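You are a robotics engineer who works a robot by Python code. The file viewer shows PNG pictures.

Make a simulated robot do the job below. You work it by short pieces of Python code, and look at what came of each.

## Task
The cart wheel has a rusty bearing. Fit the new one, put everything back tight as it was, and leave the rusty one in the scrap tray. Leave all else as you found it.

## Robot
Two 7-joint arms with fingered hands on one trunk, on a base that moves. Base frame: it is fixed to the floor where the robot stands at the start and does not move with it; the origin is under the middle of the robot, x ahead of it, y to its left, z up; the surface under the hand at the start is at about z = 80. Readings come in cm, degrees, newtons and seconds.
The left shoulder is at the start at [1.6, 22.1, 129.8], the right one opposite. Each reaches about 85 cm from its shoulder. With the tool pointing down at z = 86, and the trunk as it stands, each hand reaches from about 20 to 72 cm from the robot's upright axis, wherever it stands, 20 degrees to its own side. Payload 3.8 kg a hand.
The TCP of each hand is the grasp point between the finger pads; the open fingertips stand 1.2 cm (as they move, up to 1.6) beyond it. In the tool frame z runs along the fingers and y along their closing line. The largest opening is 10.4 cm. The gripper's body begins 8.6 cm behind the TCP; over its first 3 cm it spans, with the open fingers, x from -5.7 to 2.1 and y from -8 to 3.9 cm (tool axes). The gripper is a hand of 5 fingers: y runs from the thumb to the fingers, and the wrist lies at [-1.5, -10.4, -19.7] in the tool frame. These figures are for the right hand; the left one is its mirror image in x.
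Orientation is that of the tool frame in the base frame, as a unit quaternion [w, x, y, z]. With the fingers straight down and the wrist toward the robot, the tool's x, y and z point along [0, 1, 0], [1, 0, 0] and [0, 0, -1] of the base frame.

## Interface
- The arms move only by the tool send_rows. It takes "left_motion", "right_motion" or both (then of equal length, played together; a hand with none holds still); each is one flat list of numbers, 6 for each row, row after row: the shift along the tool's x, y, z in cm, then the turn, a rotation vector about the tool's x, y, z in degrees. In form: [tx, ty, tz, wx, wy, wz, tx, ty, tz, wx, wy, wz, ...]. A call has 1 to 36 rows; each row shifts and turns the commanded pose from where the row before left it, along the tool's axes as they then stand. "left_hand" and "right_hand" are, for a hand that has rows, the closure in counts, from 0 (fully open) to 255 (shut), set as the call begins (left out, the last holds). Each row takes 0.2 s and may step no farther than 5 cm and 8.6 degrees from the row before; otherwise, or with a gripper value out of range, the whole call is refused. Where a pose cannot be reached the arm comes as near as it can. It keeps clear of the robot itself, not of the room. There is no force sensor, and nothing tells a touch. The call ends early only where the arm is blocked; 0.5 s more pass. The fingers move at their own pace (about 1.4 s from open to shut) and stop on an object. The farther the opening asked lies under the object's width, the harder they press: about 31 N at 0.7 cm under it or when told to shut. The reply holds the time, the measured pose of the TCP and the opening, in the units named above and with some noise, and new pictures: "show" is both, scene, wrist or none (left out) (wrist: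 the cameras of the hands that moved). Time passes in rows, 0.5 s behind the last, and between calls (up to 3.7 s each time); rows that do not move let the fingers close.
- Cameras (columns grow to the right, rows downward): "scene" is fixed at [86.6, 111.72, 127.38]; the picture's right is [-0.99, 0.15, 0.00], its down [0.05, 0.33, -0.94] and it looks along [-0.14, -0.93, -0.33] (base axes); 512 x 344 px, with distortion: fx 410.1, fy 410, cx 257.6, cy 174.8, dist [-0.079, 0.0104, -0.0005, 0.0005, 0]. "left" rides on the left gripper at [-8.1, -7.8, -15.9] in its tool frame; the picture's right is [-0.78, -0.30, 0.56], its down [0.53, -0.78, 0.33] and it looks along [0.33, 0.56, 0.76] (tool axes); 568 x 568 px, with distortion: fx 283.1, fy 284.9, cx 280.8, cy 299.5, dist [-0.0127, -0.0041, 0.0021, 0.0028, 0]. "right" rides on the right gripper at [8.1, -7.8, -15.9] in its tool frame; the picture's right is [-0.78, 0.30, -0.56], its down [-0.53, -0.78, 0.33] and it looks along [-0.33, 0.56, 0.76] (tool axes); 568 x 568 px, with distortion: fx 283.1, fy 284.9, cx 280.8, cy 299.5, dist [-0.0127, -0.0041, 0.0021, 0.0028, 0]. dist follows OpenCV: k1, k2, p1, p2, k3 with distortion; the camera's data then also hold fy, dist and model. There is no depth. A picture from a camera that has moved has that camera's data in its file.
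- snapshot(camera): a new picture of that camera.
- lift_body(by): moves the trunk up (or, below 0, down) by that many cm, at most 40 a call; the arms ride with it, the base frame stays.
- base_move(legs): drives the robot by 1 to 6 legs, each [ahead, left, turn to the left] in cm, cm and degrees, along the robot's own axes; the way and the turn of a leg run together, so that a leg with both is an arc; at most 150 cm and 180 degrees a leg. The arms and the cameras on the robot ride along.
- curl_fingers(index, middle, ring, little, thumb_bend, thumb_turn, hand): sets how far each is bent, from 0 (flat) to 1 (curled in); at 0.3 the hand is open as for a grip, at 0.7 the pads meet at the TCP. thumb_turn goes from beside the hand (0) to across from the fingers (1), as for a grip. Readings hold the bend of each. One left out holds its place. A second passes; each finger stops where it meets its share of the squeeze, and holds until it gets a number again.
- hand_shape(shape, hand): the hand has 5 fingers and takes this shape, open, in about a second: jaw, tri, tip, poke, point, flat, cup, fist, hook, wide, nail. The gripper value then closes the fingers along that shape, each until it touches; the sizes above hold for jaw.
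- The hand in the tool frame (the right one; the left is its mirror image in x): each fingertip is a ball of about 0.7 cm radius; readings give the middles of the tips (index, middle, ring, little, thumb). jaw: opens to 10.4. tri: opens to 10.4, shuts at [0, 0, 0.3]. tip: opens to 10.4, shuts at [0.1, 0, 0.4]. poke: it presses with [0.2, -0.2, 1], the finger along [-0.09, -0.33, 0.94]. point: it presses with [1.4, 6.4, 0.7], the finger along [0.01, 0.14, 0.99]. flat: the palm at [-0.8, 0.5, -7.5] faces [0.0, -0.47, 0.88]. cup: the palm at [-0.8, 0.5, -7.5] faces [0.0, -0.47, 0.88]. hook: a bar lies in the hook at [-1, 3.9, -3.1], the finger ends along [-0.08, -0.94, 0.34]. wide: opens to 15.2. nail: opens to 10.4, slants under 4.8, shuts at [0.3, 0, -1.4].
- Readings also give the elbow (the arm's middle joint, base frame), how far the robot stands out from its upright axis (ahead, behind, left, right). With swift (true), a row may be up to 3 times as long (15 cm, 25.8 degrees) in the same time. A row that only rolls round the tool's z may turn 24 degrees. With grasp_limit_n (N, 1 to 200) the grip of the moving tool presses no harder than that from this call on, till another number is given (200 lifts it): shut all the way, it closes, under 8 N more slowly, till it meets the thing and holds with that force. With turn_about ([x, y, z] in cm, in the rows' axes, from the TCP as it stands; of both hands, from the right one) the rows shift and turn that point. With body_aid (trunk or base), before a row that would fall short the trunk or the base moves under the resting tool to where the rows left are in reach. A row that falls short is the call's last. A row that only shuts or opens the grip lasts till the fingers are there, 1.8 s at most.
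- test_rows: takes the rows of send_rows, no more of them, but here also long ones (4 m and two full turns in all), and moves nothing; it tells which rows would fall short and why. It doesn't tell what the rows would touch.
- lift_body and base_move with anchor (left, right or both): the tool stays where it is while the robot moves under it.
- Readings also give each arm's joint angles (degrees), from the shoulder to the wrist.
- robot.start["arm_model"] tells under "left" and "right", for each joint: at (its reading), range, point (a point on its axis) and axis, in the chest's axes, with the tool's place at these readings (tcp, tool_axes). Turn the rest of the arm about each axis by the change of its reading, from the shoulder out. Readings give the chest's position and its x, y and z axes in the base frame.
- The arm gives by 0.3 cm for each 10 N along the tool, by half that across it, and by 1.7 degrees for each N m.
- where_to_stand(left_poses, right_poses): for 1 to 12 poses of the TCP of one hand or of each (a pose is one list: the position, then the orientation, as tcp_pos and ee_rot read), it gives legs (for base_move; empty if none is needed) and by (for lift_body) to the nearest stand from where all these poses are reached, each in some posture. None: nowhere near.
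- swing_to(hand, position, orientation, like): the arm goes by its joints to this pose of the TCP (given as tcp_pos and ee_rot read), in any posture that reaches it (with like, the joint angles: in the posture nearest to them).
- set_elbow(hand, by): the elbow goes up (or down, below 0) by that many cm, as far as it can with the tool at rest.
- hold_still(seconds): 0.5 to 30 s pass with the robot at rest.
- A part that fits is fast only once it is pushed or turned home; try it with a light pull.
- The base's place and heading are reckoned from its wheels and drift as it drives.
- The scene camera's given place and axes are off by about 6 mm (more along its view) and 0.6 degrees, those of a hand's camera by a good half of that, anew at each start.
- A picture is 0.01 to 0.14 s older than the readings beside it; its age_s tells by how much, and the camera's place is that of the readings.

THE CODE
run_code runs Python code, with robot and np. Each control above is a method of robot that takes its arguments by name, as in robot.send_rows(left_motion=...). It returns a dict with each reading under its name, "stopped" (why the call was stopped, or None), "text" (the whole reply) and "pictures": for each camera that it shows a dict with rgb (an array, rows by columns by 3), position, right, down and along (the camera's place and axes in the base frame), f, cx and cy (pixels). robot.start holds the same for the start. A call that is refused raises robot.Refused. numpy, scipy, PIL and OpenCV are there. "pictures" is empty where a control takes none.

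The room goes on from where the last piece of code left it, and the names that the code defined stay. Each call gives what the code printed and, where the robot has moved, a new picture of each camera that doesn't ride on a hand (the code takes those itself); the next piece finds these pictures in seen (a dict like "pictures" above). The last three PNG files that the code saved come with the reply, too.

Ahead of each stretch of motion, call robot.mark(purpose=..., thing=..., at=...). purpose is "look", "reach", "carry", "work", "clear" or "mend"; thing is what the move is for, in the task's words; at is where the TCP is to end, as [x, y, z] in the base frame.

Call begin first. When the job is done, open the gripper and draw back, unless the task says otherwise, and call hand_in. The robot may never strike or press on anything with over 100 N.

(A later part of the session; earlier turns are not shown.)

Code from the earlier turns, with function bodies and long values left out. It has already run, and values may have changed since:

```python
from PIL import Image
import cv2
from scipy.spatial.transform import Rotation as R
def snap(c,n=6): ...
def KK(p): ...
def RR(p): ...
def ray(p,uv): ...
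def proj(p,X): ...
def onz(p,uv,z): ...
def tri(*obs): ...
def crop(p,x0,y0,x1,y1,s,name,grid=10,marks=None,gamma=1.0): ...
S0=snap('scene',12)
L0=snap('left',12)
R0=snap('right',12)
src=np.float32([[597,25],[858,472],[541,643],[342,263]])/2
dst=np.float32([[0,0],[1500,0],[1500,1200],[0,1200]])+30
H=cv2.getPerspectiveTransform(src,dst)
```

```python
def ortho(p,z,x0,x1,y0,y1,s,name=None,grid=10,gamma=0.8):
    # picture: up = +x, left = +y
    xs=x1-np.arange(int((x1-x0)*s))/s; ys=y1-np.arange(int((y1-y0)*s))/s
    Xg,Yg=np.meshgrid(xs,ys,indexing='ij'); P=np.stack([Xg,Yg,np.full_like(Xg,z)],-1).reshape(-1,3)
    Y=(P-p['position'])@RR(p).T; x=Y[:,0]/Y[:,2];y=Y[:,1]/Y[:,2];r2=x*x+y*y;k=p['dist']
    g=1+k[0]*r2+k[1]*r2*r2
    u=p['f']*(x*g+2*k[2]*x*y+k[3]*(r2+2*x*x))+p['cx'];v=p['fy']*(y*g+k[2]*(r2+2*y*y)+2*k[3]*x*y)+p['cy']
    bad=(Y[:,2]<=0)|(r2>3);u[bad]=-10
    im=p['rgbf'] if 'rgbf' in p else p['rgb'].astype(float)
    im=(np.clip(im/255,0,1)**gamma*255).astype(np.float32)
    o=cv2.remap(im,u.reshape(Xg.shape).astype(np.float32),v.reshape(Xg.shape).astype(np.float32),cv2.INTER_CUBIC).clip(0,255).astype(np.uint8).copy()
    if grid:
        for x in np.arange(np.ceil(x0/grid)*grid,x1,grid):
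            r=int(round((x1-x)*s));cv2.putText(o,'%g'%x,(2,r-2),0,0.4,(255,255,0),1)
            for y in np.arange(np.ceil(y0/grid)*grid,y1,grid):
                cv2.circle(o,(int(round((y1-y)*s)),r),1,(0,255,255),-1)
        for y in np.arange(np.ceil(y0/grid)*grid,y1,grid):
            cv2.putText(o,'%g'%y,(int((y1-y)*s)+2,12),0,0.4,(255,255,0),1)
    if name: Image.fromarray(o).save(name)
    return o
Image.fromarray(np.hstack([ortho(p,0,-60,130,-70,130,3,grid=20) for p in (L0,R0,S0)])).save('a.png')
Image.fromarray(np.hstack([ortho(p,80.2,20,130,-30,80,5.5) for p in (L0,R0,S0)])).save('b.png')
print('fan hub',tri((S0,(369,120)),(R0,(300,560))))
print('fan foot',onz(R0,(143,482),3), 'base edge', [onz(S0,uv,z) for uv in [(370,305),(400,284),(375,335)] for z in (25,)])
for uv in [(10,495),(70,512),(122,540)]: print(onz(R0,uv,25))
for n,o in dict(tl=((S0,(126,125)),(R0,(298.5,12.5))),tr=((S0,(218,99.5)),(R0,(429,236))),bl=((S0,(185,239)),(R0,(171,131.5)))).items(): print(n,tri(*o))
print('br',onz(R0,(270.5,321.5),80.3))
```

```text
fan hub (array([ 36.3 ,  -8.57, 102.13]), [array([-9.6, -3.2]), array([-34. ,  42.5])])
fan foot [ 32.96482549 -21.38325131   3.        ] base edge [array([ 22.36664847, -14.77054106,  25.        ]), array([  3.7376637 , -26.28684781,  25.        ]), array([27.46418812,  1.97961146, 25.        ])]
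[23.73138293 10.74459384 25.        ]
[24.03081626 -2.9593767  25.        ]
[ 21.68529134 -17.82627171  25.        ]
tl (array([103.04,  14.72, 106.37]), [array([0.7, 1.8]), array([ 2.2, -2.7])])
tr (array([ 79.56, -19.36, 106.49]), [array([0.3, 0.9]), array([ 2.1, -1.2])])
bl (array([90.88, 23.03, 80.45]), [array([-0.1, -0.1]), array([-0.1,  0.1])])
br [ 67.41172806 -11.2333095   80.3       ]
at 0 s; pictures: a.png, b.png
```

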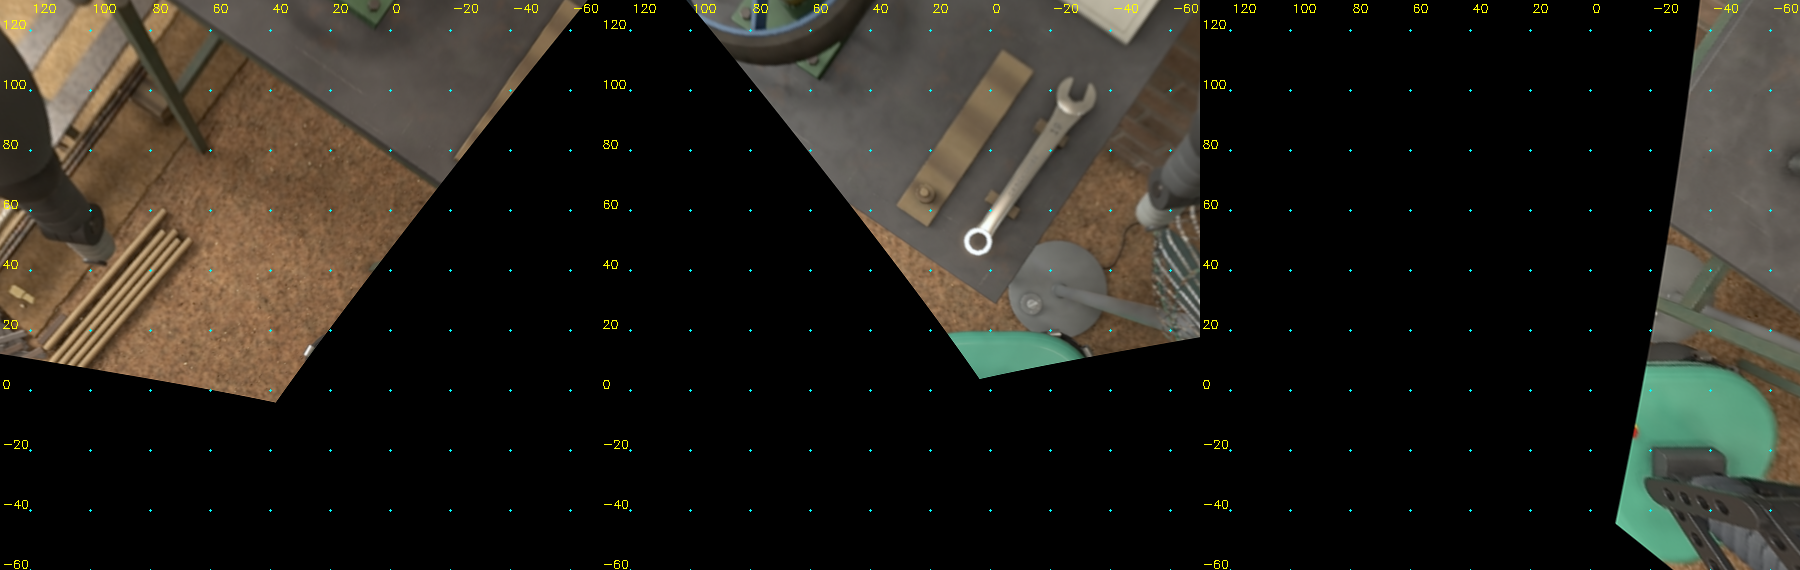

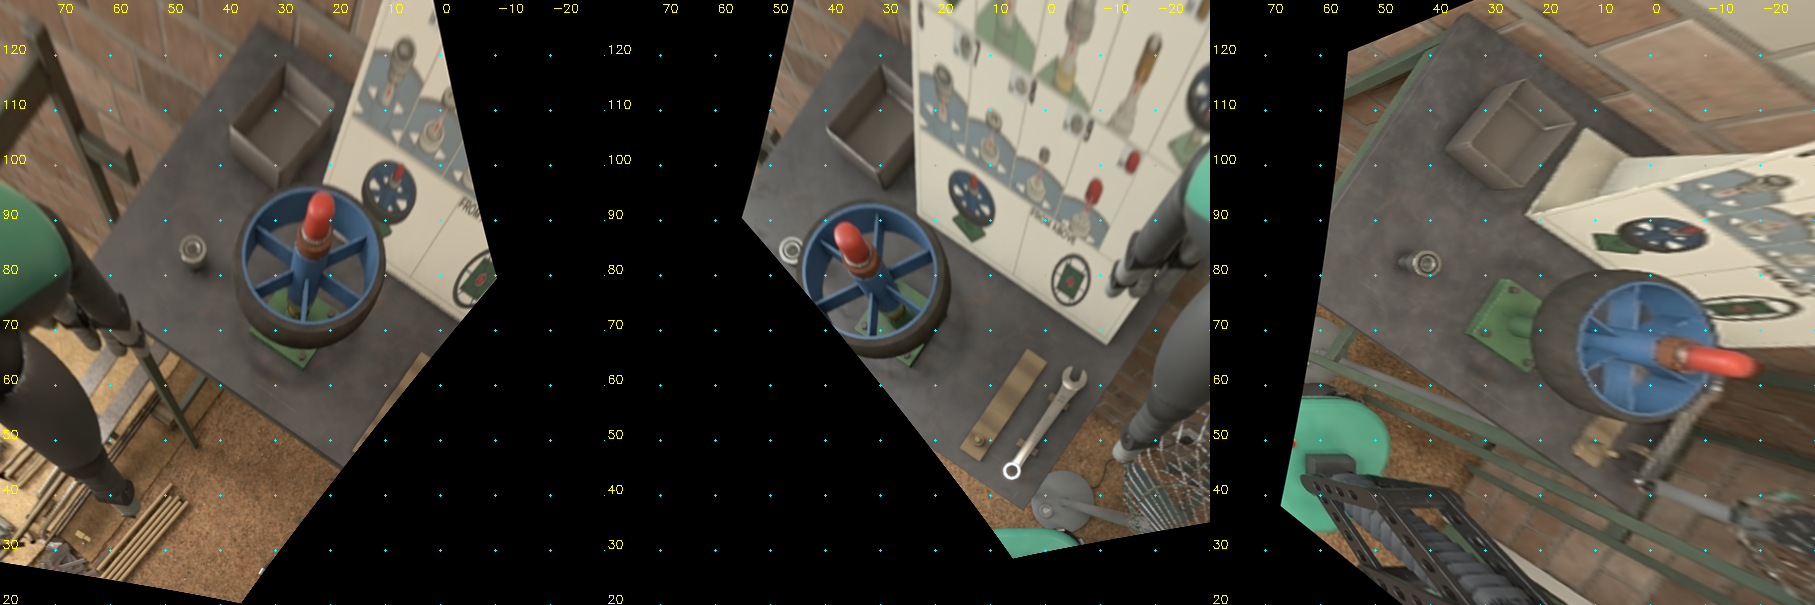

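```python
crop(S0,290,30,430,210,6,'a.png',gamma=0.8)
crop(R0,180,380,460,568,4.5,'b.png',gamma=0.7,grid=20)
```

```text
at 0 s; pictures: a.png, b.png
```

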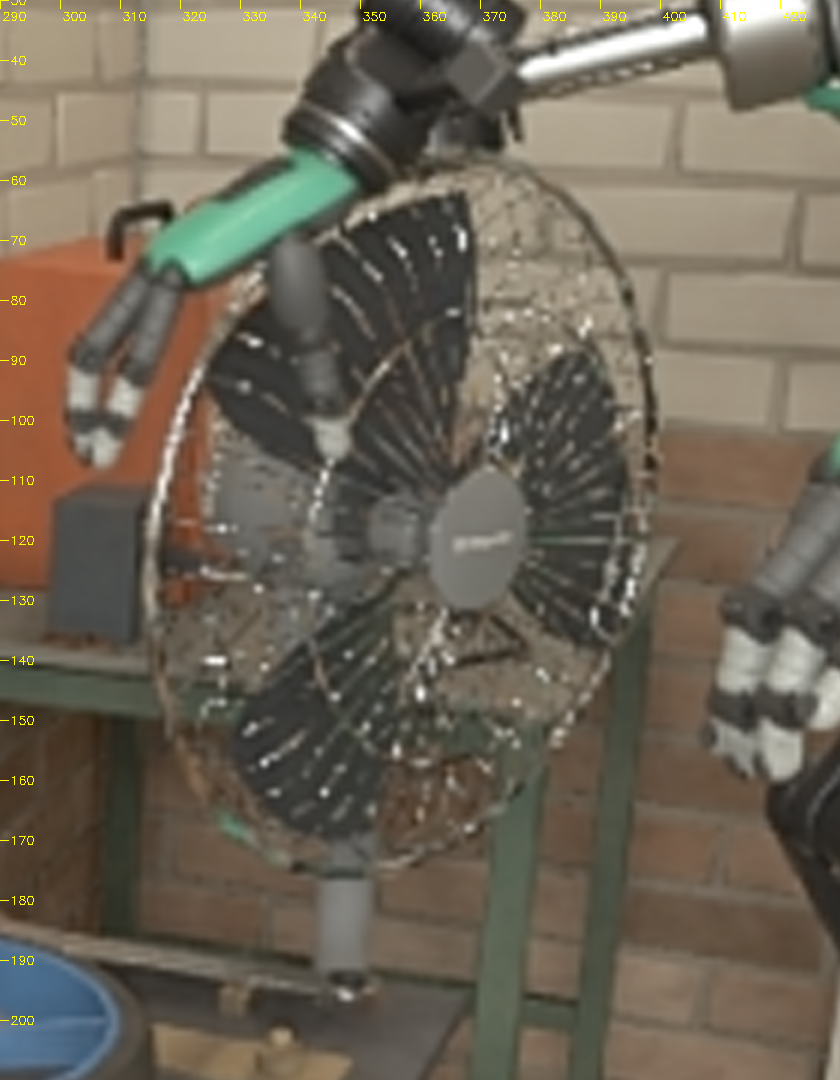

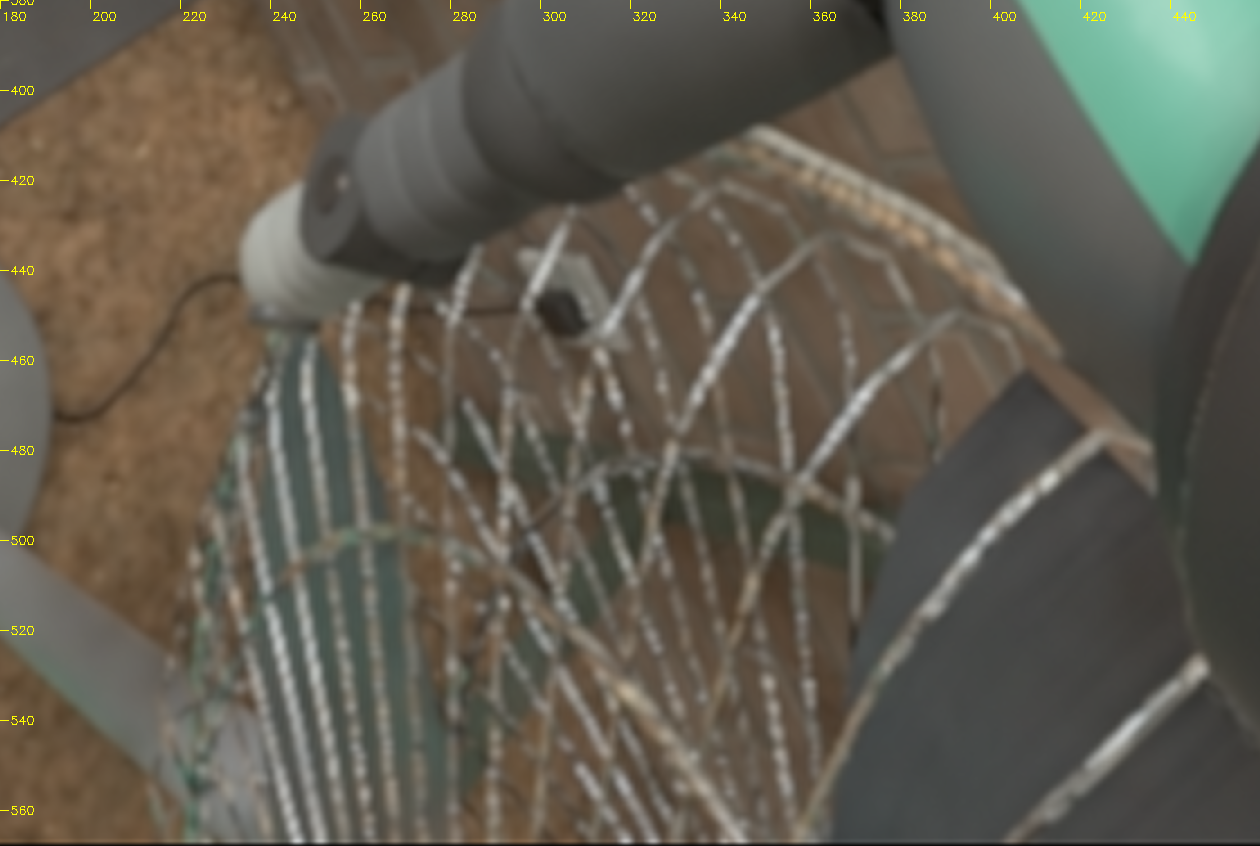

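```python
from scipy.optimize import least_squares
sp=[(368,56.5),(385,65),(395,80),(399,100),(397,120),(390,142),(378,160),(360,172),(345,175),(330,169),(320,157),(315,135),(315,118),(319,100),(326,83),(335,71)]
rp=[(350,411),(380,428),(405,446),(430,476),(222,560),(226,500),(232,478),(240,460)]
def circ(c,r,az,n=200):
    t=np.linspace(0,2*np.pi,n); e=np.array([np.cos(az),np.sin(az),0])
    return c+r*(np.outer(np.cos(t),e)+np.outer(np.sin(t),[0,0,1]))
def res(x):
    C=circ(x[:3],x[3],x[4],800);o=[]
    for p,pts in((S0,sp),(R0,rp)):
        for uv in pts:
            d=ray(p,uv);V=C-p['position'];o.append(np.min(np.linalg.norm(V-np.outer(V@d,d),axis=1)))
    return o
f=least_squares(res,[33,-18,100,20,0.6],diff_step=1e-3);print(f.x,np.round(f.fun,1))
O=np.array([37.2,4.2]);hd=np.radians(-34.3);U=np.array([np.cos(hd),np.sin(hd)]);V=np.array([-np.sin(hd),np.cos(hd)])
def uv_(P): P=np.atleast_2d(P);return np.c_[(P[:,:2]-O)@U,(P[:,:2]-O)@V,P[:,2]]
FAN=circ(f.x[:3],f.x[3],f.x[4],17)
print(np.c_[FAN,uv_(FAN)].round(1))
AM=robot.start['arm_model']
def fk(side,q):
    m=AM[side];Rm=np.eye(3);t=np.zeros(3);pts=[]
    for i in range(7):
        a=np.array(m['axis'][i]);a=a/np.linalg.norm(a);p=np.array(m['point'][i])
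        pts.append(Rm@p+t)
        Ri=R.from_rotvec(a*np.radians(q[i]-m['at'][i])).as_matrix()
        t=Rm@(p-Ri@p)+t;Rm=Rm@Ri
    return Rm@np.array(m['tcp'])+t,Rm@np.array(m['tool_axes']).T,pts
def Rdown(yaw): return R.from_euler('z',yaw,degrees=True).as_matrix()@np.array([[0,1,0],[1,0,0],[0,0,-1.]])
CH=np.array(robot.start['chest axes']).T
def ik(side,pos,Rt,q0,chest=np.array([-2.35,0,129.8])):
    m=AM[side];lo,hi=np.array(m['range']).T
    def r_(q):
        p,Rm,_=fk(side,q)
        return np.r_[CH@p+chest-pos,20*R.from_matrix((CH@Rm)@Rt.T).as_rotvec(),0.0005*(q-q0)]
    s=least_squares(r_,np.clip(q0,lo+2.1,hi-2.1),bounds=(lo+2,hi-2))
    return s.x,np.linalg.norm(s.fun[:6])
print(fk('right',AM['right']['at'])[:2])
```

```text
[ 32.03109388 -17.99671463  99.58248701  20.12219473   0.43494103] [0.2 0.  0.1 0.1 0.1 0.1 0.1 0.4 0.1 0.1 0.3 0.1 0.2 0.3 0.6 0.6 0.2 0.4
 0.5 0.9 0.1 0.4 0.2 0. ]
[[ 50.3  -9.5  99.6  18.5  -4.   99.6]
 [ 48.9 -10.2 107.3  17.8  -5.3 107.3]
 [ 44.9 -12.  113.8  15.5  -9.  113.8]
 [ 39.  -14.8 118.2  12.2 -14.6 118.2]
 [ 32.  -18.  119.7   8.2 -21.2 119.7]
 [ 25.  -21.2 118.2   4.3 -27.9 118.2]
 [ 19.1 -24.  113.8   1.  -33.5 113.8]
 [ 15.2 -25.8 107.3  -1.3 -37.2 107.3]
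 [ 13.8 -26.5  99.6  -2.1 -38.5  99.6]
 [ 15.2 -25.8  91.9  -1.3 -37.2  91.9]
 [ 19.1 -24.   85.4   1.  -33.5  85.4]
 [ 25.  -21.2  81.    4.3 -27.9  81. ]
 [ 32.  -18.   79.5   8.2 -21.2  79.5]
 [ 39.  -14.8  81.   12.2 -14.6  81. ]
 [ 44.9 -12.   85.4  15.5  -9.   85.4]
 [ 48.9 -10.2  91.9  17.8  -5.3  91.9]
 [ 50.3  -9.5  99.6  18.5  -4.   99.6]]
(array([ 52.5 ,  -1.01, -21.5 ]), array([[ 0.000e+00,  9.998e-01,  2.170e-02],
       [ 1.000e+00,  0.000e+00, -1.000e-04],
       [-1.000e-04,  2.170e-02, -9.998e-01]]))
at 0 s; pictures: none, as the robot has not moved
```

```python
def T2B(u,v,z): return np.r_[O+u*U+v*V,z]
def quat(Rm): q=R.from_matrix(Rm).as_quat(); return [q[3],q[0],q[1],q[2]]
def rel(st,u,v,z,yaw):
    u0,v0,h=st; c,s=np.cos(np.radians(h)),np.sin(np.radians(h))
    d=np.array([u-u0,v-v0]); return np.array([c*d[0]+s*d[1],-s*d[0]+c*d[1],z]),Rdown(yaw-h)
print(uv_(np.array([[71.6,26.3,95],[82.8,44.5,82],[103.2,29.7,81],[49.6,12.1,82],[44.3,6.2,82.5],[60.4,-4.7,82.5],[90.9,23,80],[67.4,-11.2,80],[103,14.7,106]])).round(1))
qr=np.array([20,30,-30,90,-20,-70,0.]);ql=np.array([20,30,30,90,20,-70,0.])
for st in [(-30,40,0),(-27,40,0),(-27,44,0),(-25,44,0)]:
  for cz in (129.8,):
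    ch=np.array([-2.35,0,cz]);print('stand',st,cz)
    for nm,side,a in [('peg','right',(5.9,13.5,83,0)),('strip','right',(20,12.5,83,0)),('newb','right',(15.3,59,82,40)),('tray','right',(38,57,83,25)),('tray','left',(39,58,83,0)),('wrench','left',(15,5.6,83,-90)),('onnut','left',(16,50,93,0)),('onnut','left',(7,46,93,45))]:
        q,e=ik(side,*rel(st,*a),qr if side=='right' else ql,ch);print('  ',nm,side,q.round(),round(e,2))
    ok=[]
    for sg in(1,-1):
        q=qr
        for y in range(40,40+sg*200,sg*10):
            q,e=ik('right',*rel(st,16,37.5,93,y),q,ch)
            if e>0.2:break
        ok.append(y)
    print('   roll',ok)
P=lambda u,v,z,y:list(T2B(u,v,z))+quat(Rdown(y+np.degrees(hd)))
print(robot.where_to_stand(right_poses=[P(5.9,13.5,83,0),P(15.3,59,82,40),P(38,57,83,25),P(16,37.5,93,-30),P(16,37.5,93,150)],left_poses=[P(15,5.6,83,-90),P(16,50,93,0)])['text'])
```

```text
[[ 16.   37.6  95. ]
 [ 15.   59.   82. ]
 [ 40.2  58.3  81. ]
 [  5.8  13.5  82. ]
 [  4.7   5.7  82.5]
 [ 24.2   5.7  82.5]
 [ 33.8  45.8  80. ]
 [ 33.6   4.3  80. ]
 [ 48.4  45.8 106. ]]
stand (-30, 40, 0) 129.8
   peg right [-24.  24.  -1. 119.  12. -56.  15.] 0.0
   strip right [  6.  23.  -8.  93.  17. -58.  11.] 0.0
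   newb right [ 24. -19. -39.  59.  -1. -51.   3.] 0.0
   tray right [ 63. -21. -90.  12.  52. -21.  29.] 8.13
   tray left [ 60.  -1.  -9.  11.   4. -32.   6.] 0.65
   wrench left [ 57. -21. -90.  35.  85. -30. -44.] 7.11
   onnut left [  6.   2. -19. 113.  -8. -81.  19.] 0.0
   onnut left [  -0.   -7.  -37.  114.  -44. -104.   65.] 0.0
   roll [220, -80]
stand (-27, 40, 0) 129.8
   peg right [-30.  24.   1. 124.  12. -54.  15.] 0.0
   strip right [ -0.  24.  -7.  99.  16. -58.  12.] 0.0
   newb right [ 19. -16. -43.  67.  -3. -54.   6.] 0.0
   tray right [ 62. -21. -90.  13.  51. -23.  30.] 6.07
   tray left [ 44.  -3.   1.  39.  -4. -45.   2.] 0.0
   wrench left [ 55. -21. -90.  38.  81. -31. -39.] 5.89
   onnut left [  1.   4. -21. 119.  -9. -82.  20.] 0.0
   onnut left [  -5.   -5.  -40.  118.  -46. -106.   66.] 0.0
   roll [230, -80]
stand (-27, 44, 0) 129.8
   peg right [-32.  24.   8. 122.  20. -52.   8.] 0.0
   strip right [ -1.  27.  -3.  97.  22. -56.   7.] 0.0
   newb right [ 16. -10. -42.  76.   1. -56.   4.] 0.0
   tray right [ 61. -20. -72.  11.  43. -25.  19.] 4.47
   tray left [ 45.  -6.  -1.  37.  -9. -44.   8.] 0.0
   wrench left [ 54. -21. -90.  41.  76. -27. -34.] 8.6
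   onnut left [  3.   1. -26. 116. -14. -83.  24.] 0.0
   onnut left [  -2.   -8.  -44.  112.  -48. -108.   70.] 0.0
   roll [230, -80]
stand (-25, 44, 0) 129.8
   peg right [-36.  24.   9. 124.  20. -51.   8.] 0.0
   strip right [ -5.  27.  -2. 101.  22. -56.   8.] 0.0
   newb right [ 14.  -8. -44.  80.  -1. -57.   6.] 0.0
   tray right [ 60. -21. -65.  11.  36. -27.  18.] 3.11
   tray left [ 38.  -6.  -2.  49.  -8. -49.   8.] 0.0
   wrench left [ 53. -21. -90.  42.  72. -28. -32.] 7.89
   onnut left [ -0.   2. -27. 119. -15. -84.  25.] 0.0
   onnut left [  -4.   -7.  -46.  115.  -49. -108.   71.] 0.0
   roll [230, -80]
legs: None
by: None
at 0 s; pictures: scene
```

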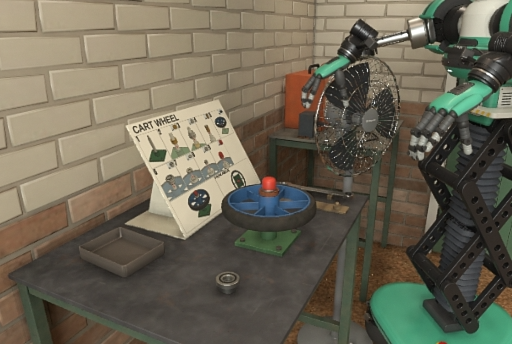

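```python
for st in [(-27,42,-20),(-28,38,-15),(-29,36,-12),(-29,34,-8),(-28,32,-3)]:
    ch=np.array([-2.35,0,129.8]);print('stand',st, T2B(st[0],st[1],0).round(1))
    for nm,side,a in [('strip','right',(12,13.5,82,0)),('stripL','left',(20,13.5,82,-60)),('newb','left',(15.3,59,82,0)),('tray','left',(39,58,83,0)),('wrench','left',(15,5.6,83,-90)),('wrenchup','left',(15,5.6,97,-90)),('onnut','left',(23,45,93,-45)),('onnut','left',(11,46,93,30))]:
        q,e=ik(side,*rel(st,*a),qr if side=='right' else ql,ch);print('  ',nm,side,q.round(),round(e,2))
    for side,y0 in(('right',60),('left',-60)):
      ok=[]
      for sg in(1,-1):
        q=qr if side=='right' else ql
        for y in range(y0,y0+sg*200,sg*10):
            q,e=ik(side,*rel(st,16,37.5,93,y),q,ch)
            if e>0.2:break
        ok.append(y)
      print('   roll',side,ok)
```

```text
stand (-27, 42, -20) [38.6 54.1  0. ]
   strip right [  6.  20. -23.  98.  17. -57.   5.] 0.0
   stripL left [ 31. -20. -16.  50.   3. -49. -20.] 0.0
   newb left [-25.   0.  11. 120.  -3. -58.  13.] 0.0
   tray left [ 21.  10.  10.  72.   1. -57.   9.] 0.0
   wrench left [ 61. -21. -90.  17.  99. -35. -47.] 1.09
   wrenchup left [ 50. -21. -32.  48.  32. -68. -34.] 0.0
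   onnut left [  5.  19.  -5. 112.  29. -77. -12.] 0.0
   onnut left [ -11.    1.  -24.  128.  -40. -101.   60.] 0.0
   roll right [150, -80]
   roll left [70, -250]
stand (-28, 38, -15) [35.5 51.4  0. ]
   strip right [  3.  19. -23. 101.  11. -58.  12.] 0.0
   stripL left [ 30. -19. -18.  52.   7. -51. -25.] 0.0
   newb left [-21.   5.  11. 116.   4. -58.   8.] 0.0
   tray left [ 28.  11.   9.  62.   4. -53.   3.] 0.0
   wrench left [ 61. -21. -89.  18. 100. -38. -52.] 0.54
   wrenchup left [ 47. -21. -32.  53.  32. -72. -38.] 0.0
   onnut left [  9.  19.  -5. 108.  33. -78. -18.] 0.0
   onnut left [-11.   2. -21. 128. -36. -97.  54.] 0.0
   roll right [150, -70]
   roll left [80, -250]
stand (-29, 36, -12) [33.5 50.3  0. ]
   strip right [  2.  18. -22. 102.   8. -59.  15.] 0.0
   stripL left [ 31. -20. -17.  50.   9. -51. -29.] 0.0
   newb left [-17.   7.  11. 112.   7. -59.   6.] 0.0
   tray left [ 34.  10.   8.  53.   4. -50.  -1.] 0.0
   wrench left [ 61. -21. -89.  18. 101. -39. -55.] 0.69
   wrenchup left [ 48. -21. -33.  51.  35. -72. -40.] 0.0
   onnut left [ 12.  18.  -5. 103.  34. -78. -22.] 0.0
   onnut left [ -9.   2. -19. 127. -34. -96.  51.] 0.0
   roll right [150, -70]
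   roll left [80, -240]
stand (-29, 34, -8) [32.4 48.6  0. ]
   strip right [ -2.  18. -21. 105.   5. -60.  18.] 0.0
   stripL left [ 31. -21. -18.  49.  11. -52. -32.] 0.0
   newb left [-14.   9.   9. 109.   9. -59.   3.] 0.0
   tray left [ 39.   9.   7.  45.   5. -47.  -5.] 0.0
   wrench left [ 60. -21. -90.  21. 100. -40. -55.] 0.71
   wrenchup left [ 48. -21. -37.  52.  38. -72. -41.] 0.0
   onnut left [ 15.  16.  -6. 100.  35. -79. -26.] 0.0
   onnut left [ -8.   2. -19. 126. -32. -94.  48.] 0.0
   roll right [150, -70]
   roll left [80, -240]
stand (-28, 32, -3) [32.1 46.4  0. ]
   strip right [ -8.  18. -18. 110.   1. -60.  23.] 0.0
   stripL left [ 30. -21. -23.  51.  14. -53. -33.] 0.0
   newb left [-11.  11.   6. 107.  12. -59.   1.] 0.0
   tray left [ 44.   6.   7.  39.   5. -45.  -8.] 0.0
   wrench left [ 59. -21. -90.  26.  97. -41. -54.] 0.6
   wrenchup left [ 48. -21. -42.  54.  42. -73. -41.] 0.0
   onnut left [ 17.  14.  -8.  98.  36. -79. -29.] 0.0
   onnut left [ -7.   2. -21. 126. -30. -92.  45.] 0.0
   roll right [170, -70]
   roll left [80, -240]
at 0 s; pictures: none, as the robot has not moved
```

```python
Lp=[P(15,5.6,83,-90),P(15,5.6,97,-90),P(20,13.5,82,-50),P(15.3,59,82,0),P(39,58,83,0),P(23,45,93,-45),P(13,47,93,15),P(16,37.5,93,-20)]
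Rp=[P(12,13.5,82,0),P(16,37.5,93,-20),P(16,37.5,93,70),P(16,37.5,93,160)]
w=robot.where_to_stand(right_poses=Rp,left_poses=Lp);print(w['text'])
for st,cz in [((-27,34,-12),129.8),((-27,34,-12),122),((-26,32,-8),129.8),((-26,32,-8),124),((-28,33,-15),124)]:
    ch=np.array([-2.35,0,cz]);print('stand',st,cz, T2B(st[0],st[1],0).round(1))
    for nm,side,a in [('tray','left',(39,58,83,0)),('wrench','left',(15,5.6,83,-90)),('wrenchup','left',(15,5.6,97,-90)),('onnut','left',(23,45,93,-45)),('onnut','left',(13,47,93,15))]:
        q,e=ik(side,*rel(st,*a),qr if side=='right' else ql,ch);print('  ',nm,side,q.round(),round(e,2))
    q=qr
    for y in range(-60,230,30):
        q,e=ik('right',*rel(st,16,37.5,93,y),q,ch);print('     ',y,q.round(),round(e,1))
```

```text
legs: None
by: None
stand (-27, 34, -12) 129.8 [34.1 47.5  0. ]
   tray left [ 28.  12.   9.  61.   7. -53.  -2.] 0.0
   wrench left [ 40. -21. -32.  38.  34. -56. -53.] 0.0
   wrenchup left [ 39. -21. -29.  64.  27. -78. -41.] 0.0
   onnut left [  7.  20.  -3. 108.  37. -78. -22.] 0.0
   onnut left [-15.   6. -11. 133. -20. -86.  35.] 0.0
      -60 [  52.  -14.  -77.   68.   13. -113.  116.] 0.0
      -30 [  54.   -2.  -84.   85.   16. -100.   97.] 0.0
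      0 [ 58.   9. -87.  96.  22. -81.  76.] 0.0
      30 [ 63.  17. -89.  97.  36. -59.  47.] 0.0
      60 [ 64.  18. -86.  90.  63. -48.   1.] 0.0
      90 [ 61.  11. -78.  76.  87. -60. -48.] 0.0
      120 [ 64.  -1. -76.  55.  96. -80. -84.] 0.0
      150 [  72.  -21.  -89.   20.  109.  -95. -122.] 0.1
      180 [  73.  -21.  -90.   28.   98. -103. -142.] 2.2
      210 [  72.  -21.  -90.   36.   83. -109. -163.] 3.1
stand (-27, 34, -12) 122 [34.1 47.5  0. ]
   tray left [ 28.  14.   8.  74.   9. -66.   1.] 0.0
   wrench left [ 37. -21. -29.  56.  27. -70. -46.] 0.0
   wrenchup left [ 45. -21. -30.  69.  30. -87. -35.] 0.0
   onnut left [ 14.  22.  -2. 114.  39. -89. -16.] 0.0
   onnut left [  -5.    9.  -12.  140.  -16. -103.   34.] 0.0
      -60 [  77.  -11.  -92.   75.   49. -113.  130.] 0.0
      -30 [ 81.  -1. -96.  92.  45. -98. 111.] 0.0
      0 [ 84.   9. -99. 102.  44. -79.  88.] 0.0
      30 [  86.   17. -100.  103.   51.  -56.   58.] 0.0
      60 [ 82.  20. -95.  96.  76. -46.   8.] 0.0
      90 [ 75.  15. -84.  82.  98. -60. -42.] 0.0
      120 [ 74.   3. -81.  63. 107. -80. -77.] 0.0
      150 [  78.  -13.  -82.   38.  108.  -99. -110.] 0.0
      180 [  81.  -21.  -90.   30.  106. -109. -138.] 1.2
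      210 [  83.  -21.  -95.   39.   98. -113. -160.] 2.3
stand (-26, 32, -8) 129.8 [33.8 45.3  0. ]
   tray left [ 31.  10.   8.  59.   8. -52.  -5.] 0.0
   wrench left [ 36. -21. -34.  44.  34. -58. -53.] 0.0
   wrenchup left [ 37. -21. -32.  67.  29. -80. -41.] 0.0
   onnut left [  9.  20.  -4. 107.  38. -79. -25.] 0.0
   onnut left [-15.   7. -11. 133. -18. -85.  33.] 0.0
      -60 [  59.  -12.  -86.   70.   28. -113.  127.] 0.0
      -30 [  63.   -1.  -92.   87.   27. -100.  109.] 0.0
      0 [ 68.  10. -97.  97.  28. -80.  88.] 0.0
      30 [  73.   17. -100.  100.   37.  -57.   61.] 0.0
      60 [  75.   20. -100.   94.   64.  -40.   15.] 0.0
      90 [ 68.  16. -88.  81.  92. -52. -42.] 0.0
      120 [ 67.   5. -83.  62. 103. -73. -79.] 0.0
      150 [  70.  -11.  -85.   37.  105.  -92. -112.] 0.0
      180 [  72.  -21.  -90.   26.  100. -103. -139.] 1.2
      210 [  72.  -21.  -90.   34.   85. -109. -160.] 2.3
stand (-26, 32, -8) 124 [33.8 45.3  0. ]
   tray left [ 30.  12.   7.  69.   9. -62.  -3.] 0.0
   wrench left [ 34. -21. -32.  57.  29. -69. -48.] 0.0
   wrenchup left [ 42. -21. -33.  71.  31. -86. -36.] 0.0
   onnut left [ 14.  21.  -4. 112.  40. -87. -20.] 0.0
   onnut left [ -8.   9. -12. 139. -15. -98.  32.] 0.0
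      -60 [  75.  -11.  -94.   75.   50. -113.  135.] 0.0
      -30 [ 80.  -1. -99.  92.  45. -99. 116.] 0.0
      0 [  84.    9. -102.  102.   42.  -79.   95.] 0.0
      30 [  87.   17. -105.  105.   47.  -56.   66.] 0.0
      60 [  86.   21. -102.   99.   72.  -41.   18.] 0.0
      90 [ 76.  18. -90.  86.  97. -53. -37.] 0.0
      120 [ 74.   7. -85.  68. 109. -74. -74.] 0.0
      150 [  76.   -7.  -85.   46.  111.  -94. -105.] 0.0
      180 [  79.  -21.  -90.   28.  105. -108. -136.] 0.5
      210 [  80.  -21.  -94.   36.   96. -113. -158.] 1.6
stand (-28, 33, -15) 124 [32.7 47.2  0. ]
   tray left [ 27.  16.  11.  71.  10. -63.  -1.] 0.0
   wrench left [ 34. -20. -21.  58.  23. -70. -50.] 0.0
   wrenchup left [ 42. -19. -25.  72.  28. -87. -37.] 0.0
   onnut left [ 10.  24.   3. 114.  40. -86. -19.] 0.0
   onnut left [-10.   9.  -6. 140. -15. -98.  33.] 0.0
      -60 [  67.  -18.  -85.   66.   33. -113.  121.] 0.0
      -30 [ 70.  -7. -90.  84.  33. -99. 102.] 0.0
      0 [ 73.   4. -92.  95.  35. -80.  80.] 0.0
      30 [ 75.  12. -93.  96.  47. -59.  49.] 0.0
      60 [ 73.  13. -87.  89.  71. -51.   1.] 0.0
      90 [ 69.   6. -79.  73.  92. -64. -46.] 0.0
      120 [ 71.  -7. -76.  50. 100. -83. -83.] 0.0
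      150 [  79.  -21.  -90.   27.  113.  -97. -117.] 1.0
      180 [  79.  -21.  -90.   34.  104. -104. -138.] 3.3
      210 [  79.  -21.  -90.   42.   90. -110. -161.] 4.3
at 0 s; pictures: scene
```

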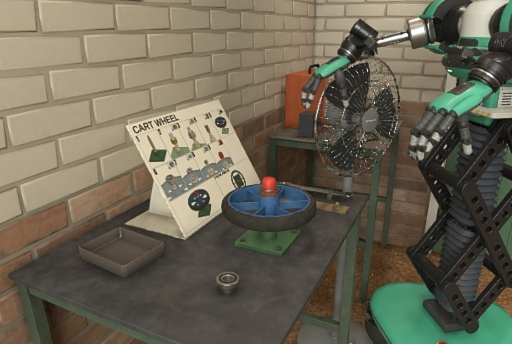

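```python
def q2R(q): return R.from_quat([q[1],q[2],q[3],q[0]]).as_matrix()
def row(p0,R0_,p1,R1_): return list(R0_.T@(np.array(p1)-p0))+list(np.degrees(R.from_matrix(R0_.T@R1_).as_rotvec()))
def longrows(p,Rm,poses):
    o=[]
    for p1,R1 in poses: o+=row(p,Rm,p1,R1);p,Rm=np.array(p1),R1
    return [float(x) for x in o]
pl=np.array(robot.start['left_tcp_pos']);pr=np.array(robot.start['right_tcp_pos']);Rz=Rdown(0)
print(robot.where_to_stand(left_poses=Lp)['text'])
print(robot.where_to_stand(left_poses=[Lp[0],Lp[4]])['text'])
for st in [(-27,34,-12),(-26,32,-8),(-27,32,-15)]:
    Ls=[(16,37.5,102,0),(16,37.5,102,-30),(15,13,97,-70),(15,5.6,90,-90),(15,5.6,83,-90),(15,5.6,97,-90),(23,45,98,-45),(23,45,93,-45),(13,47,93,15),(39,58,95,0),(39,58,83,0)]
    Rs=[(np.array([32,-30,105.]),Rdown(30))]*len(Ls)
    t=robot.test_rows(left_motion=longrows(pl,Rz,[rel(st,*a) for a in Ls]),right_motion=longrows(pr,Rz,Rs));print(st,t['text'])
```

```text
legs: [[15.0, 30.0, 0.0], [0.0, 0.0, -60.0]]
by: -30.0
legs: [[30.0, 37.5, 0.0], [0.0, 0.0, -30.0]]
by: -30.0
(-27, 34, -12) every row is in reach
left fingertips at the last pose, as now bent (base frame): [[65.3, 37.8, 82.7], [65.0, 39.5, 82.6], [64.8, 41.2, 83.0], [64.1, 42.6, 84.9], [53.7, 35.9, 82.8]]
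right fingertips at the last pose, as now bent (base frame): [[36.6, -26.6, 104.8], [37.5, -28.0, 104.7], [38.4, -29.5, 105.1], [39.0, -30.9, 107.0], [26.8, -33.0, 104.9]]
(-26, 32, -8) every row is in reach
left fingertips at the last pose, as now bent (base frame): [[66.5, 35.0, 82.7], [66.3, 36.7, 82.6], [66.2, 38.4, 83.0], [65.7, 39.8, 84.9], [54.8, 34.0, 82.8]]
right fingertips at the last pose, as now bent (base frame): [[36.6, -26.6, 104.8], [37.5, -28.0, 104.7], [38.4, -29.5, 105.1], [39.0, -30.9, 107.0], [26.8, -33.0, 104.9]]
(-27, 32, -15) every row is in reach
left fingertips at the last pose, as now bent (base frame): [[62.7, 43.1, 82.7], [62.3, 44.8, 82.6], [62.0, 46.4, 83.0], [61.3, 47.8, 84.9], [51.2, 40.6, 82.8]]
right fingertips at the last pose, as now bent (base frame): [[36.6, -26.6, 104.8], [37.5, -28.0, 104.7], [38.4, -29.5, 105.1], [39.0, -30.9, 107.0], [26.8, -33.0, 104.9]]
at 0 s; pictures: scene
```

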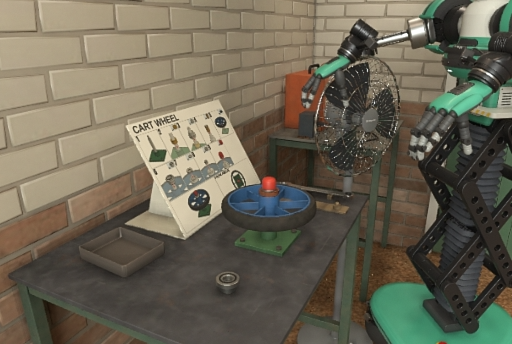

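```python
crop(S0,340,250,512,344,8,'a.png',gamma=0.7)
crop(R0,0,420,200,568,6,'b.png',gamma=0.7)
crop(L0,240,300,568,568,4,'c.png',gamma=0.7,grid=20)
for uv in [(347,395),(376,410),(310,553),(352,568)]: print(onz(L0,uv,3).round(1),uv_(onz(L0,uv,3)).round(1))
for z in (10,15,20,25): print(z,onz(L0,(558,483),z).round(1),onz(L0,(562,460),z).round(1),onz(R0,(120,528),z).round(1),onz(R0,(141,560),z).round(1))
```

```text
[59.5 74.4  3. ] [[-21.1  70.5   3. ]]
[49.8 66.   3. ] [[-24.4  58.2   3. ]]
[ 14.6 112.9   3. ] [[-80.   77.1   3. ]]
[ 7.7 98.   3. ] [[-77.2  60.9   3. ]]
10 [15.  28.7 10. ] [19.2 24.6 10. ] [ 21.1 -19.5  10. ] [ 15.4 -29.6  10. ]
15 [15.8 29.  15. ] [19.8 25.1 15. ] [ 22.  -18.3  15. ] [ 16.6 -27.9  15. ]
20 [16.6 29.3 20. ] [20.4 25.6 20. ] [ 22.9 -17.2  20. ] [ 17.7 -26.3  20. ]
25 [17.4 29.6 25. ] [21.  26.1 25. ] [ 23.8 -16.   25. ] [ 18.9 -24.7  25. ]
at 0 s; pictures: a.png, b.png, c.png
```

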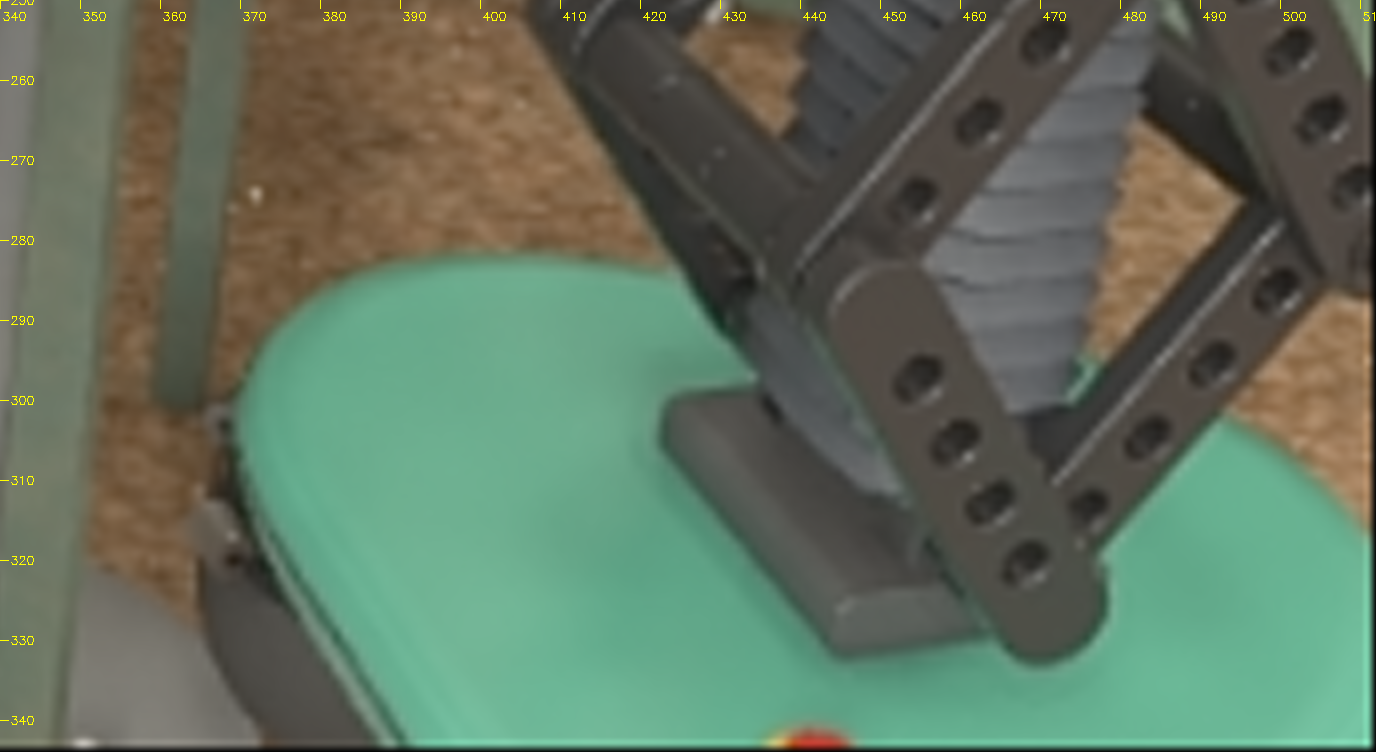

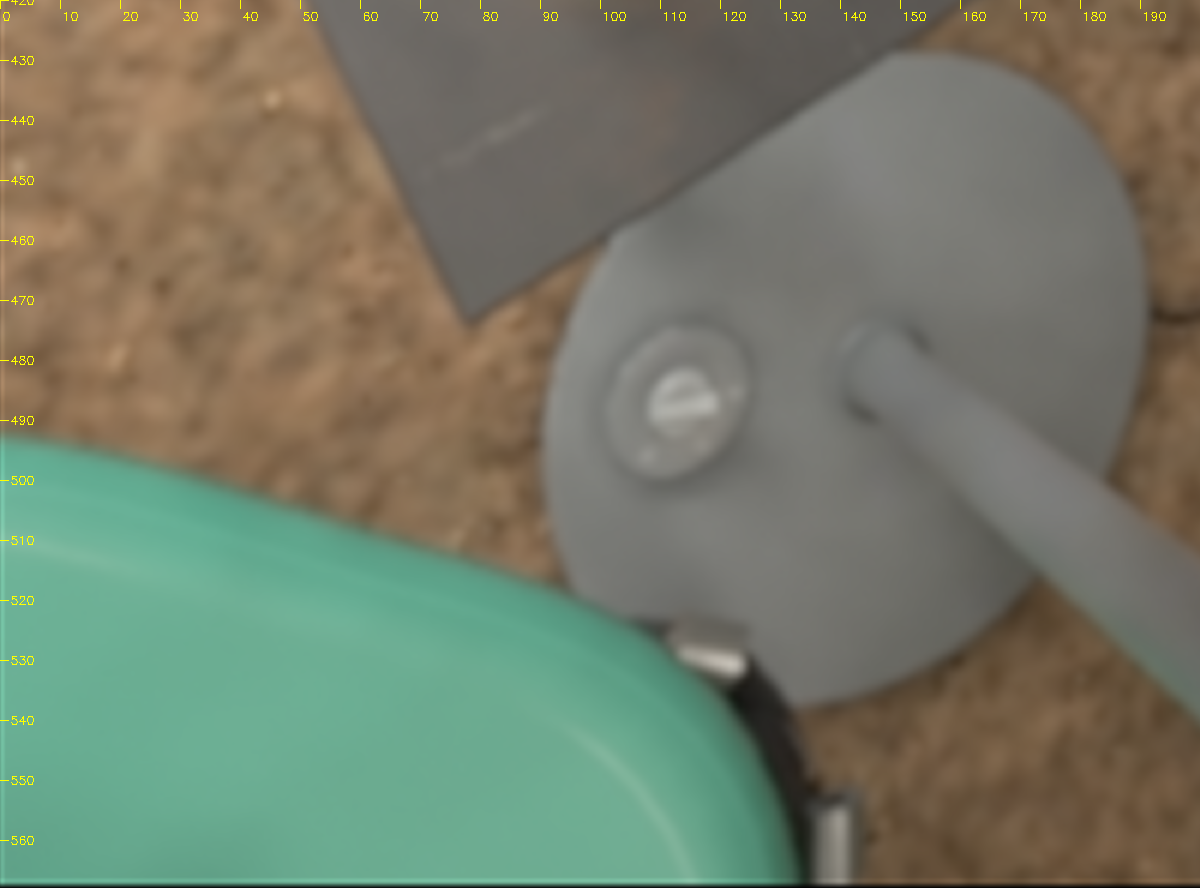

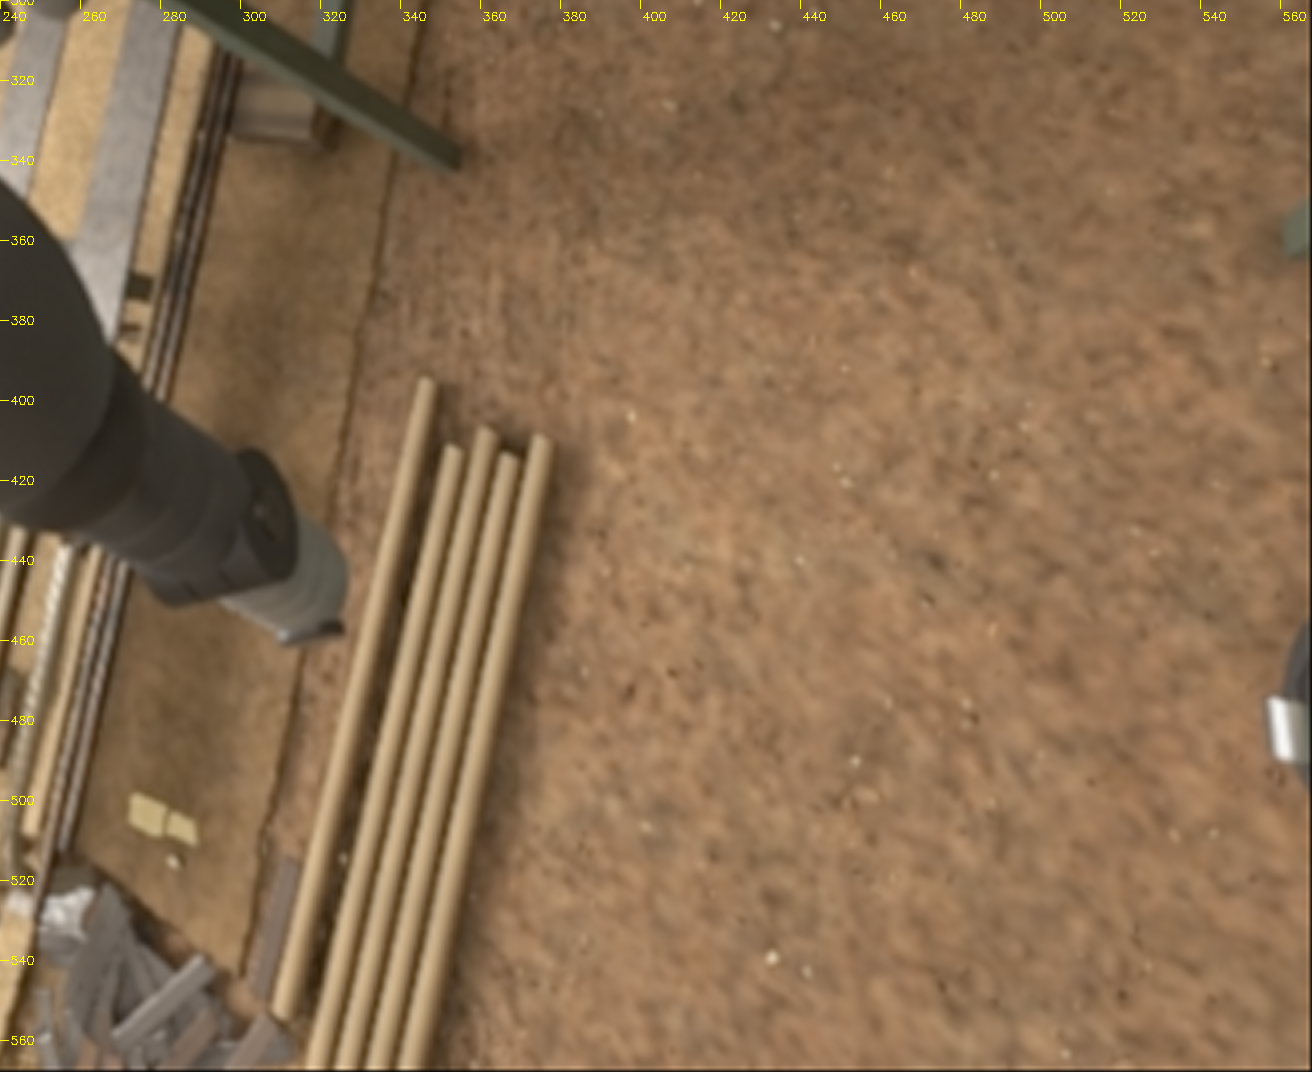

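```python
def first(t): return t['text'].split('\nleft fingertips')[0].split('\nright fingertips')[0]
for st in [(-26,27,-6),(-26,27,0),(-25,26,4)]:
    print('==',st,T2B(st[0],st[1],0).round(1))
    Ls=[(16,37.5,102,0),(16,37.5,102,-30),(15,13,97,-70),(15,5.6,90,-90),(15,5.6,83,-90),(15,5.6,97,-90),(23,45,98,-45),(23,45,93,-45),(13,47,93,15),(39,58,95,20),(39,58,83,20),(15,59,90,0),(15,59,82,0)]
    Rs=[(np.array([25,-30,105.]),Rdown(30))]*len(Ls)
    print(first(robot.test_rows(left_motion=longrows(pl,Rz,[rel(st,*a) for a in Ls]),right_motion=longrows(pr,Rz,Rs))))
    for ys in [range(-30,-260,-20),range(-30,100,20)]:
        Ls=[(16,37.5,102,0)]+[(16,37.5,93,y) for y in ys];Rs=[Rs[0]]*len(Ls)
        print('L',list(ys),first(robot.test_rows(left_motion=longrows(pl,Rz,[rel(st,*a) for a in Ls]),right_motion=longrows(pr,Rz,Rs)))[:330])
    for ys in [range(30,240,20),range(30,-100,-20)]:
        Rs=[(16,27.5,102,0)]+[(16,37.5,93,y) for y in ys];Ls=[(np.array([38,45,105.]),Rdown(-30))]*len(Rs)
        print('R',list(ys),first(robot.test_rows(right_motion=longrows(pr,Rz,[rel(st,*a) for a in Rs]),left_motion=longrows(pl,Rz,Ls)))[:330])
```

```text
== (-26, 27, -6) [30.9 41.2  0. ]
right hand would fall short: row 1, 2, 3, 4, 5, 6, 7, 8, 9, 10, 11, 12, 13 (row 1: joint 4 at its end (1 is at the shoulder); short by 17.3 cm and 13.0 degrees; the last pose is in reach with the trunk moved by -25.0 cm; with body_aid the robot looks for a place from which the rows are in reach)
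L [-30, -50, -70, -90, -110, -130, -150, -170, -190, -210, -230, -250] left hand would fall short: row 13 (row 13: joint 7 at its end (1 is at the shoulder); short by 0.1 cm and 8.0 degrees; another posture of the arm reaches the last pose; with body_aid the robot looks for a place from which the rows are in reach)
right hand would fall short: row 1, 2, 3, 4, 5, 6, 7, 8, 9, 10, 11, 12, 13 (row 1: j
L [-30, -10, 10, 30, 50, 70, 90] left hand would fall short: row 8 (row 8: the arm would meet the robot's body; short by 0.0 cm and 12.0 degrees; another posture of the arm reaches the last pose; with body_aid the robot looks for a place from which the rows are in reach)
right hand would fall short: row 1, 2, 3, 4, 5, 6, 7, 8 (row 1: joint 4 at its end (1 is at
R [30, 50, 70, 90, 110, 130, 150, 170, 190, 210, 230] right hand would fall short: row 9, 10, 11, 12 (row 9: joint 2 at its end (1 is at the shoulder); short by 0.2 cm and 18.0 degrees; no clear posture reaches the last pose from here; it does with the base 7.1 cm ahead and 7.1 to the left; it does with the tool turned by [25.0, -17.0, 0.0] degrees about the base axes; with body_ai
R [30, 10, -10, -30, -50, -70, -90] right hand would fall short: row 7, 8 (row 7: the arm would meet the robot's body; short by 0.1 cm and 7.0 degrees; no clear posture reaches the last pose from here; it does with the base 7.1 cm ahead and 7.1 to the left; it does with the tool turned by [15.0, 2.0, 0.0] degrees about the base axes; with body_aid the robot looks 
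== (-26, 27, 0) [30.9 41.2  0. ]
right hand would fall short: row 1, 2, 3, 4, 5, 6, 7, 8, 9, 10, 11, 12, 13 (row 1: joint 4 at its end (1 is at the shoulder); short by 17.3 cm and 13.0 degrees; the last pose is in reach with the trunk moved by -25.0 cm; with body_aid the robot looks for a place from which the rows are in reach)
L [-30, -50, -70, -90, -110, -130, -150, -170, -190, -210, -230, -250] left hand would fall short: row 13 (row 13: joint 7 at its end (1 is at the shoulder); short by 0.2 cm and 14.0 degrees; the last pose is in reach with the trunk moved by -20.0 cm; with body_aid the robot looks for a place from which the rows are in reach)
right hand would fall short: row 1, 2, 3, 4, 5, 6, 7, 8, 9, 10, 11, 12, 1
L [-30, -10, 10, 30, 50, 70, 90] left hand would fall short: row 8 (row 8: the arm would meet the robot's body; short by 0.0 cm and 13.0 degrees; the last pose is in reach with the trunk moved by -20.0 cm; with body_aid the robot looks for a place from which the rows are in reach)
right hand would fall short: row 1, 2, 3, 4, 5, 6, 7, 8 (row 1: joint 4 at its en
R [30, 50, 70, 90, 110, 130, 150, 170, 190, 210, 230] right hand would fall short: row 10, 11, 12 (row 10: joint 2 at its end (1 is at the shoulder); short by 0.2 cm and 19.0 degrees; the last pose is in reach with the trunk moved by -25.0 cm; with body_aid the robot looks for a place from which the rows are in reach)
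R [30, 10, -10, -30, -50, -70, -90] right hand would fall short: row 8 (row 8: the arm would meet the robot's body; short by 0.0 cm and 5.0 degrees; the last pose is in reach with the trunk moved by -10.0 cm; with body_aid the robot looks for a place from which the rows are in reach)
== (-25, 26, 4) [31.2 39.8  0. ]
left hand would fall short: row 4, 5, 6 (row 4: the arm would meet the other arm; short by 1.7 cm and 3.0 degrees; another posture of the arm reaches the last pose; with body_aid the robot looks for a place from which the rows are in reach)
right hand would fall short: row 1, 2, 3, 4, 5, 6, 7, 8, 9, 10, 11, 12, 13 (row 1: joint 4 at its end (1 is at the shoulder); short by 17.3 cm and 13.0 degrees; the last pose is in reach with the trunk moved by -25.0 cm; with body_aid the robot looks for a place from which the rows are in reach)
L [-30, -50, -70, -90, -110, -130, -150, -170, -190, -210, -230, -250] left hand would fall short: row 13 (row 13: joint 7 at its end (1 is at the shoulder); short by 0.1 cm and 16.0 degrees; the last pose is in reach with the trunk moved by -20.0 cm; with body_aid the robot looks for a place from which the rows are in reach)
right hand would fall short: row 1, 2, 3, 4, 5, 6, 7, 8, 9, 10, 11, 12, 1
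L [-30, -10, 10, 30, 50, 70, 90] left hand would fall short: row 8 (row 8: the arm would meet the robot's body; short by 0.0 cm and 12.0 degrees; another posture of the arm reaches the last pose; with body_aid the robot looks for a place from which the rows are in reach)
right hand would fall short: row 1, 2, 3, 4, 5, 6, 7, 8 (row 1: joint 4 at its end (1 is at
R [30, 50, 70, 90, 110, 130, 150, 170, 190, 210, 230] right hand would fall short: row 11, 12 (row 11: joint 2 at its end (1 is at the shoulder); short by 0.3 cm and 19.0 degrees; the last pose is in reach with the trunk moved by -15.0 cm; with body_aid the robot looks for a place from which the rows are in reach)
R [30, 10, -10, -30, -50, -70, -90] every row is in reach
at 0 s; pictures: scene
```

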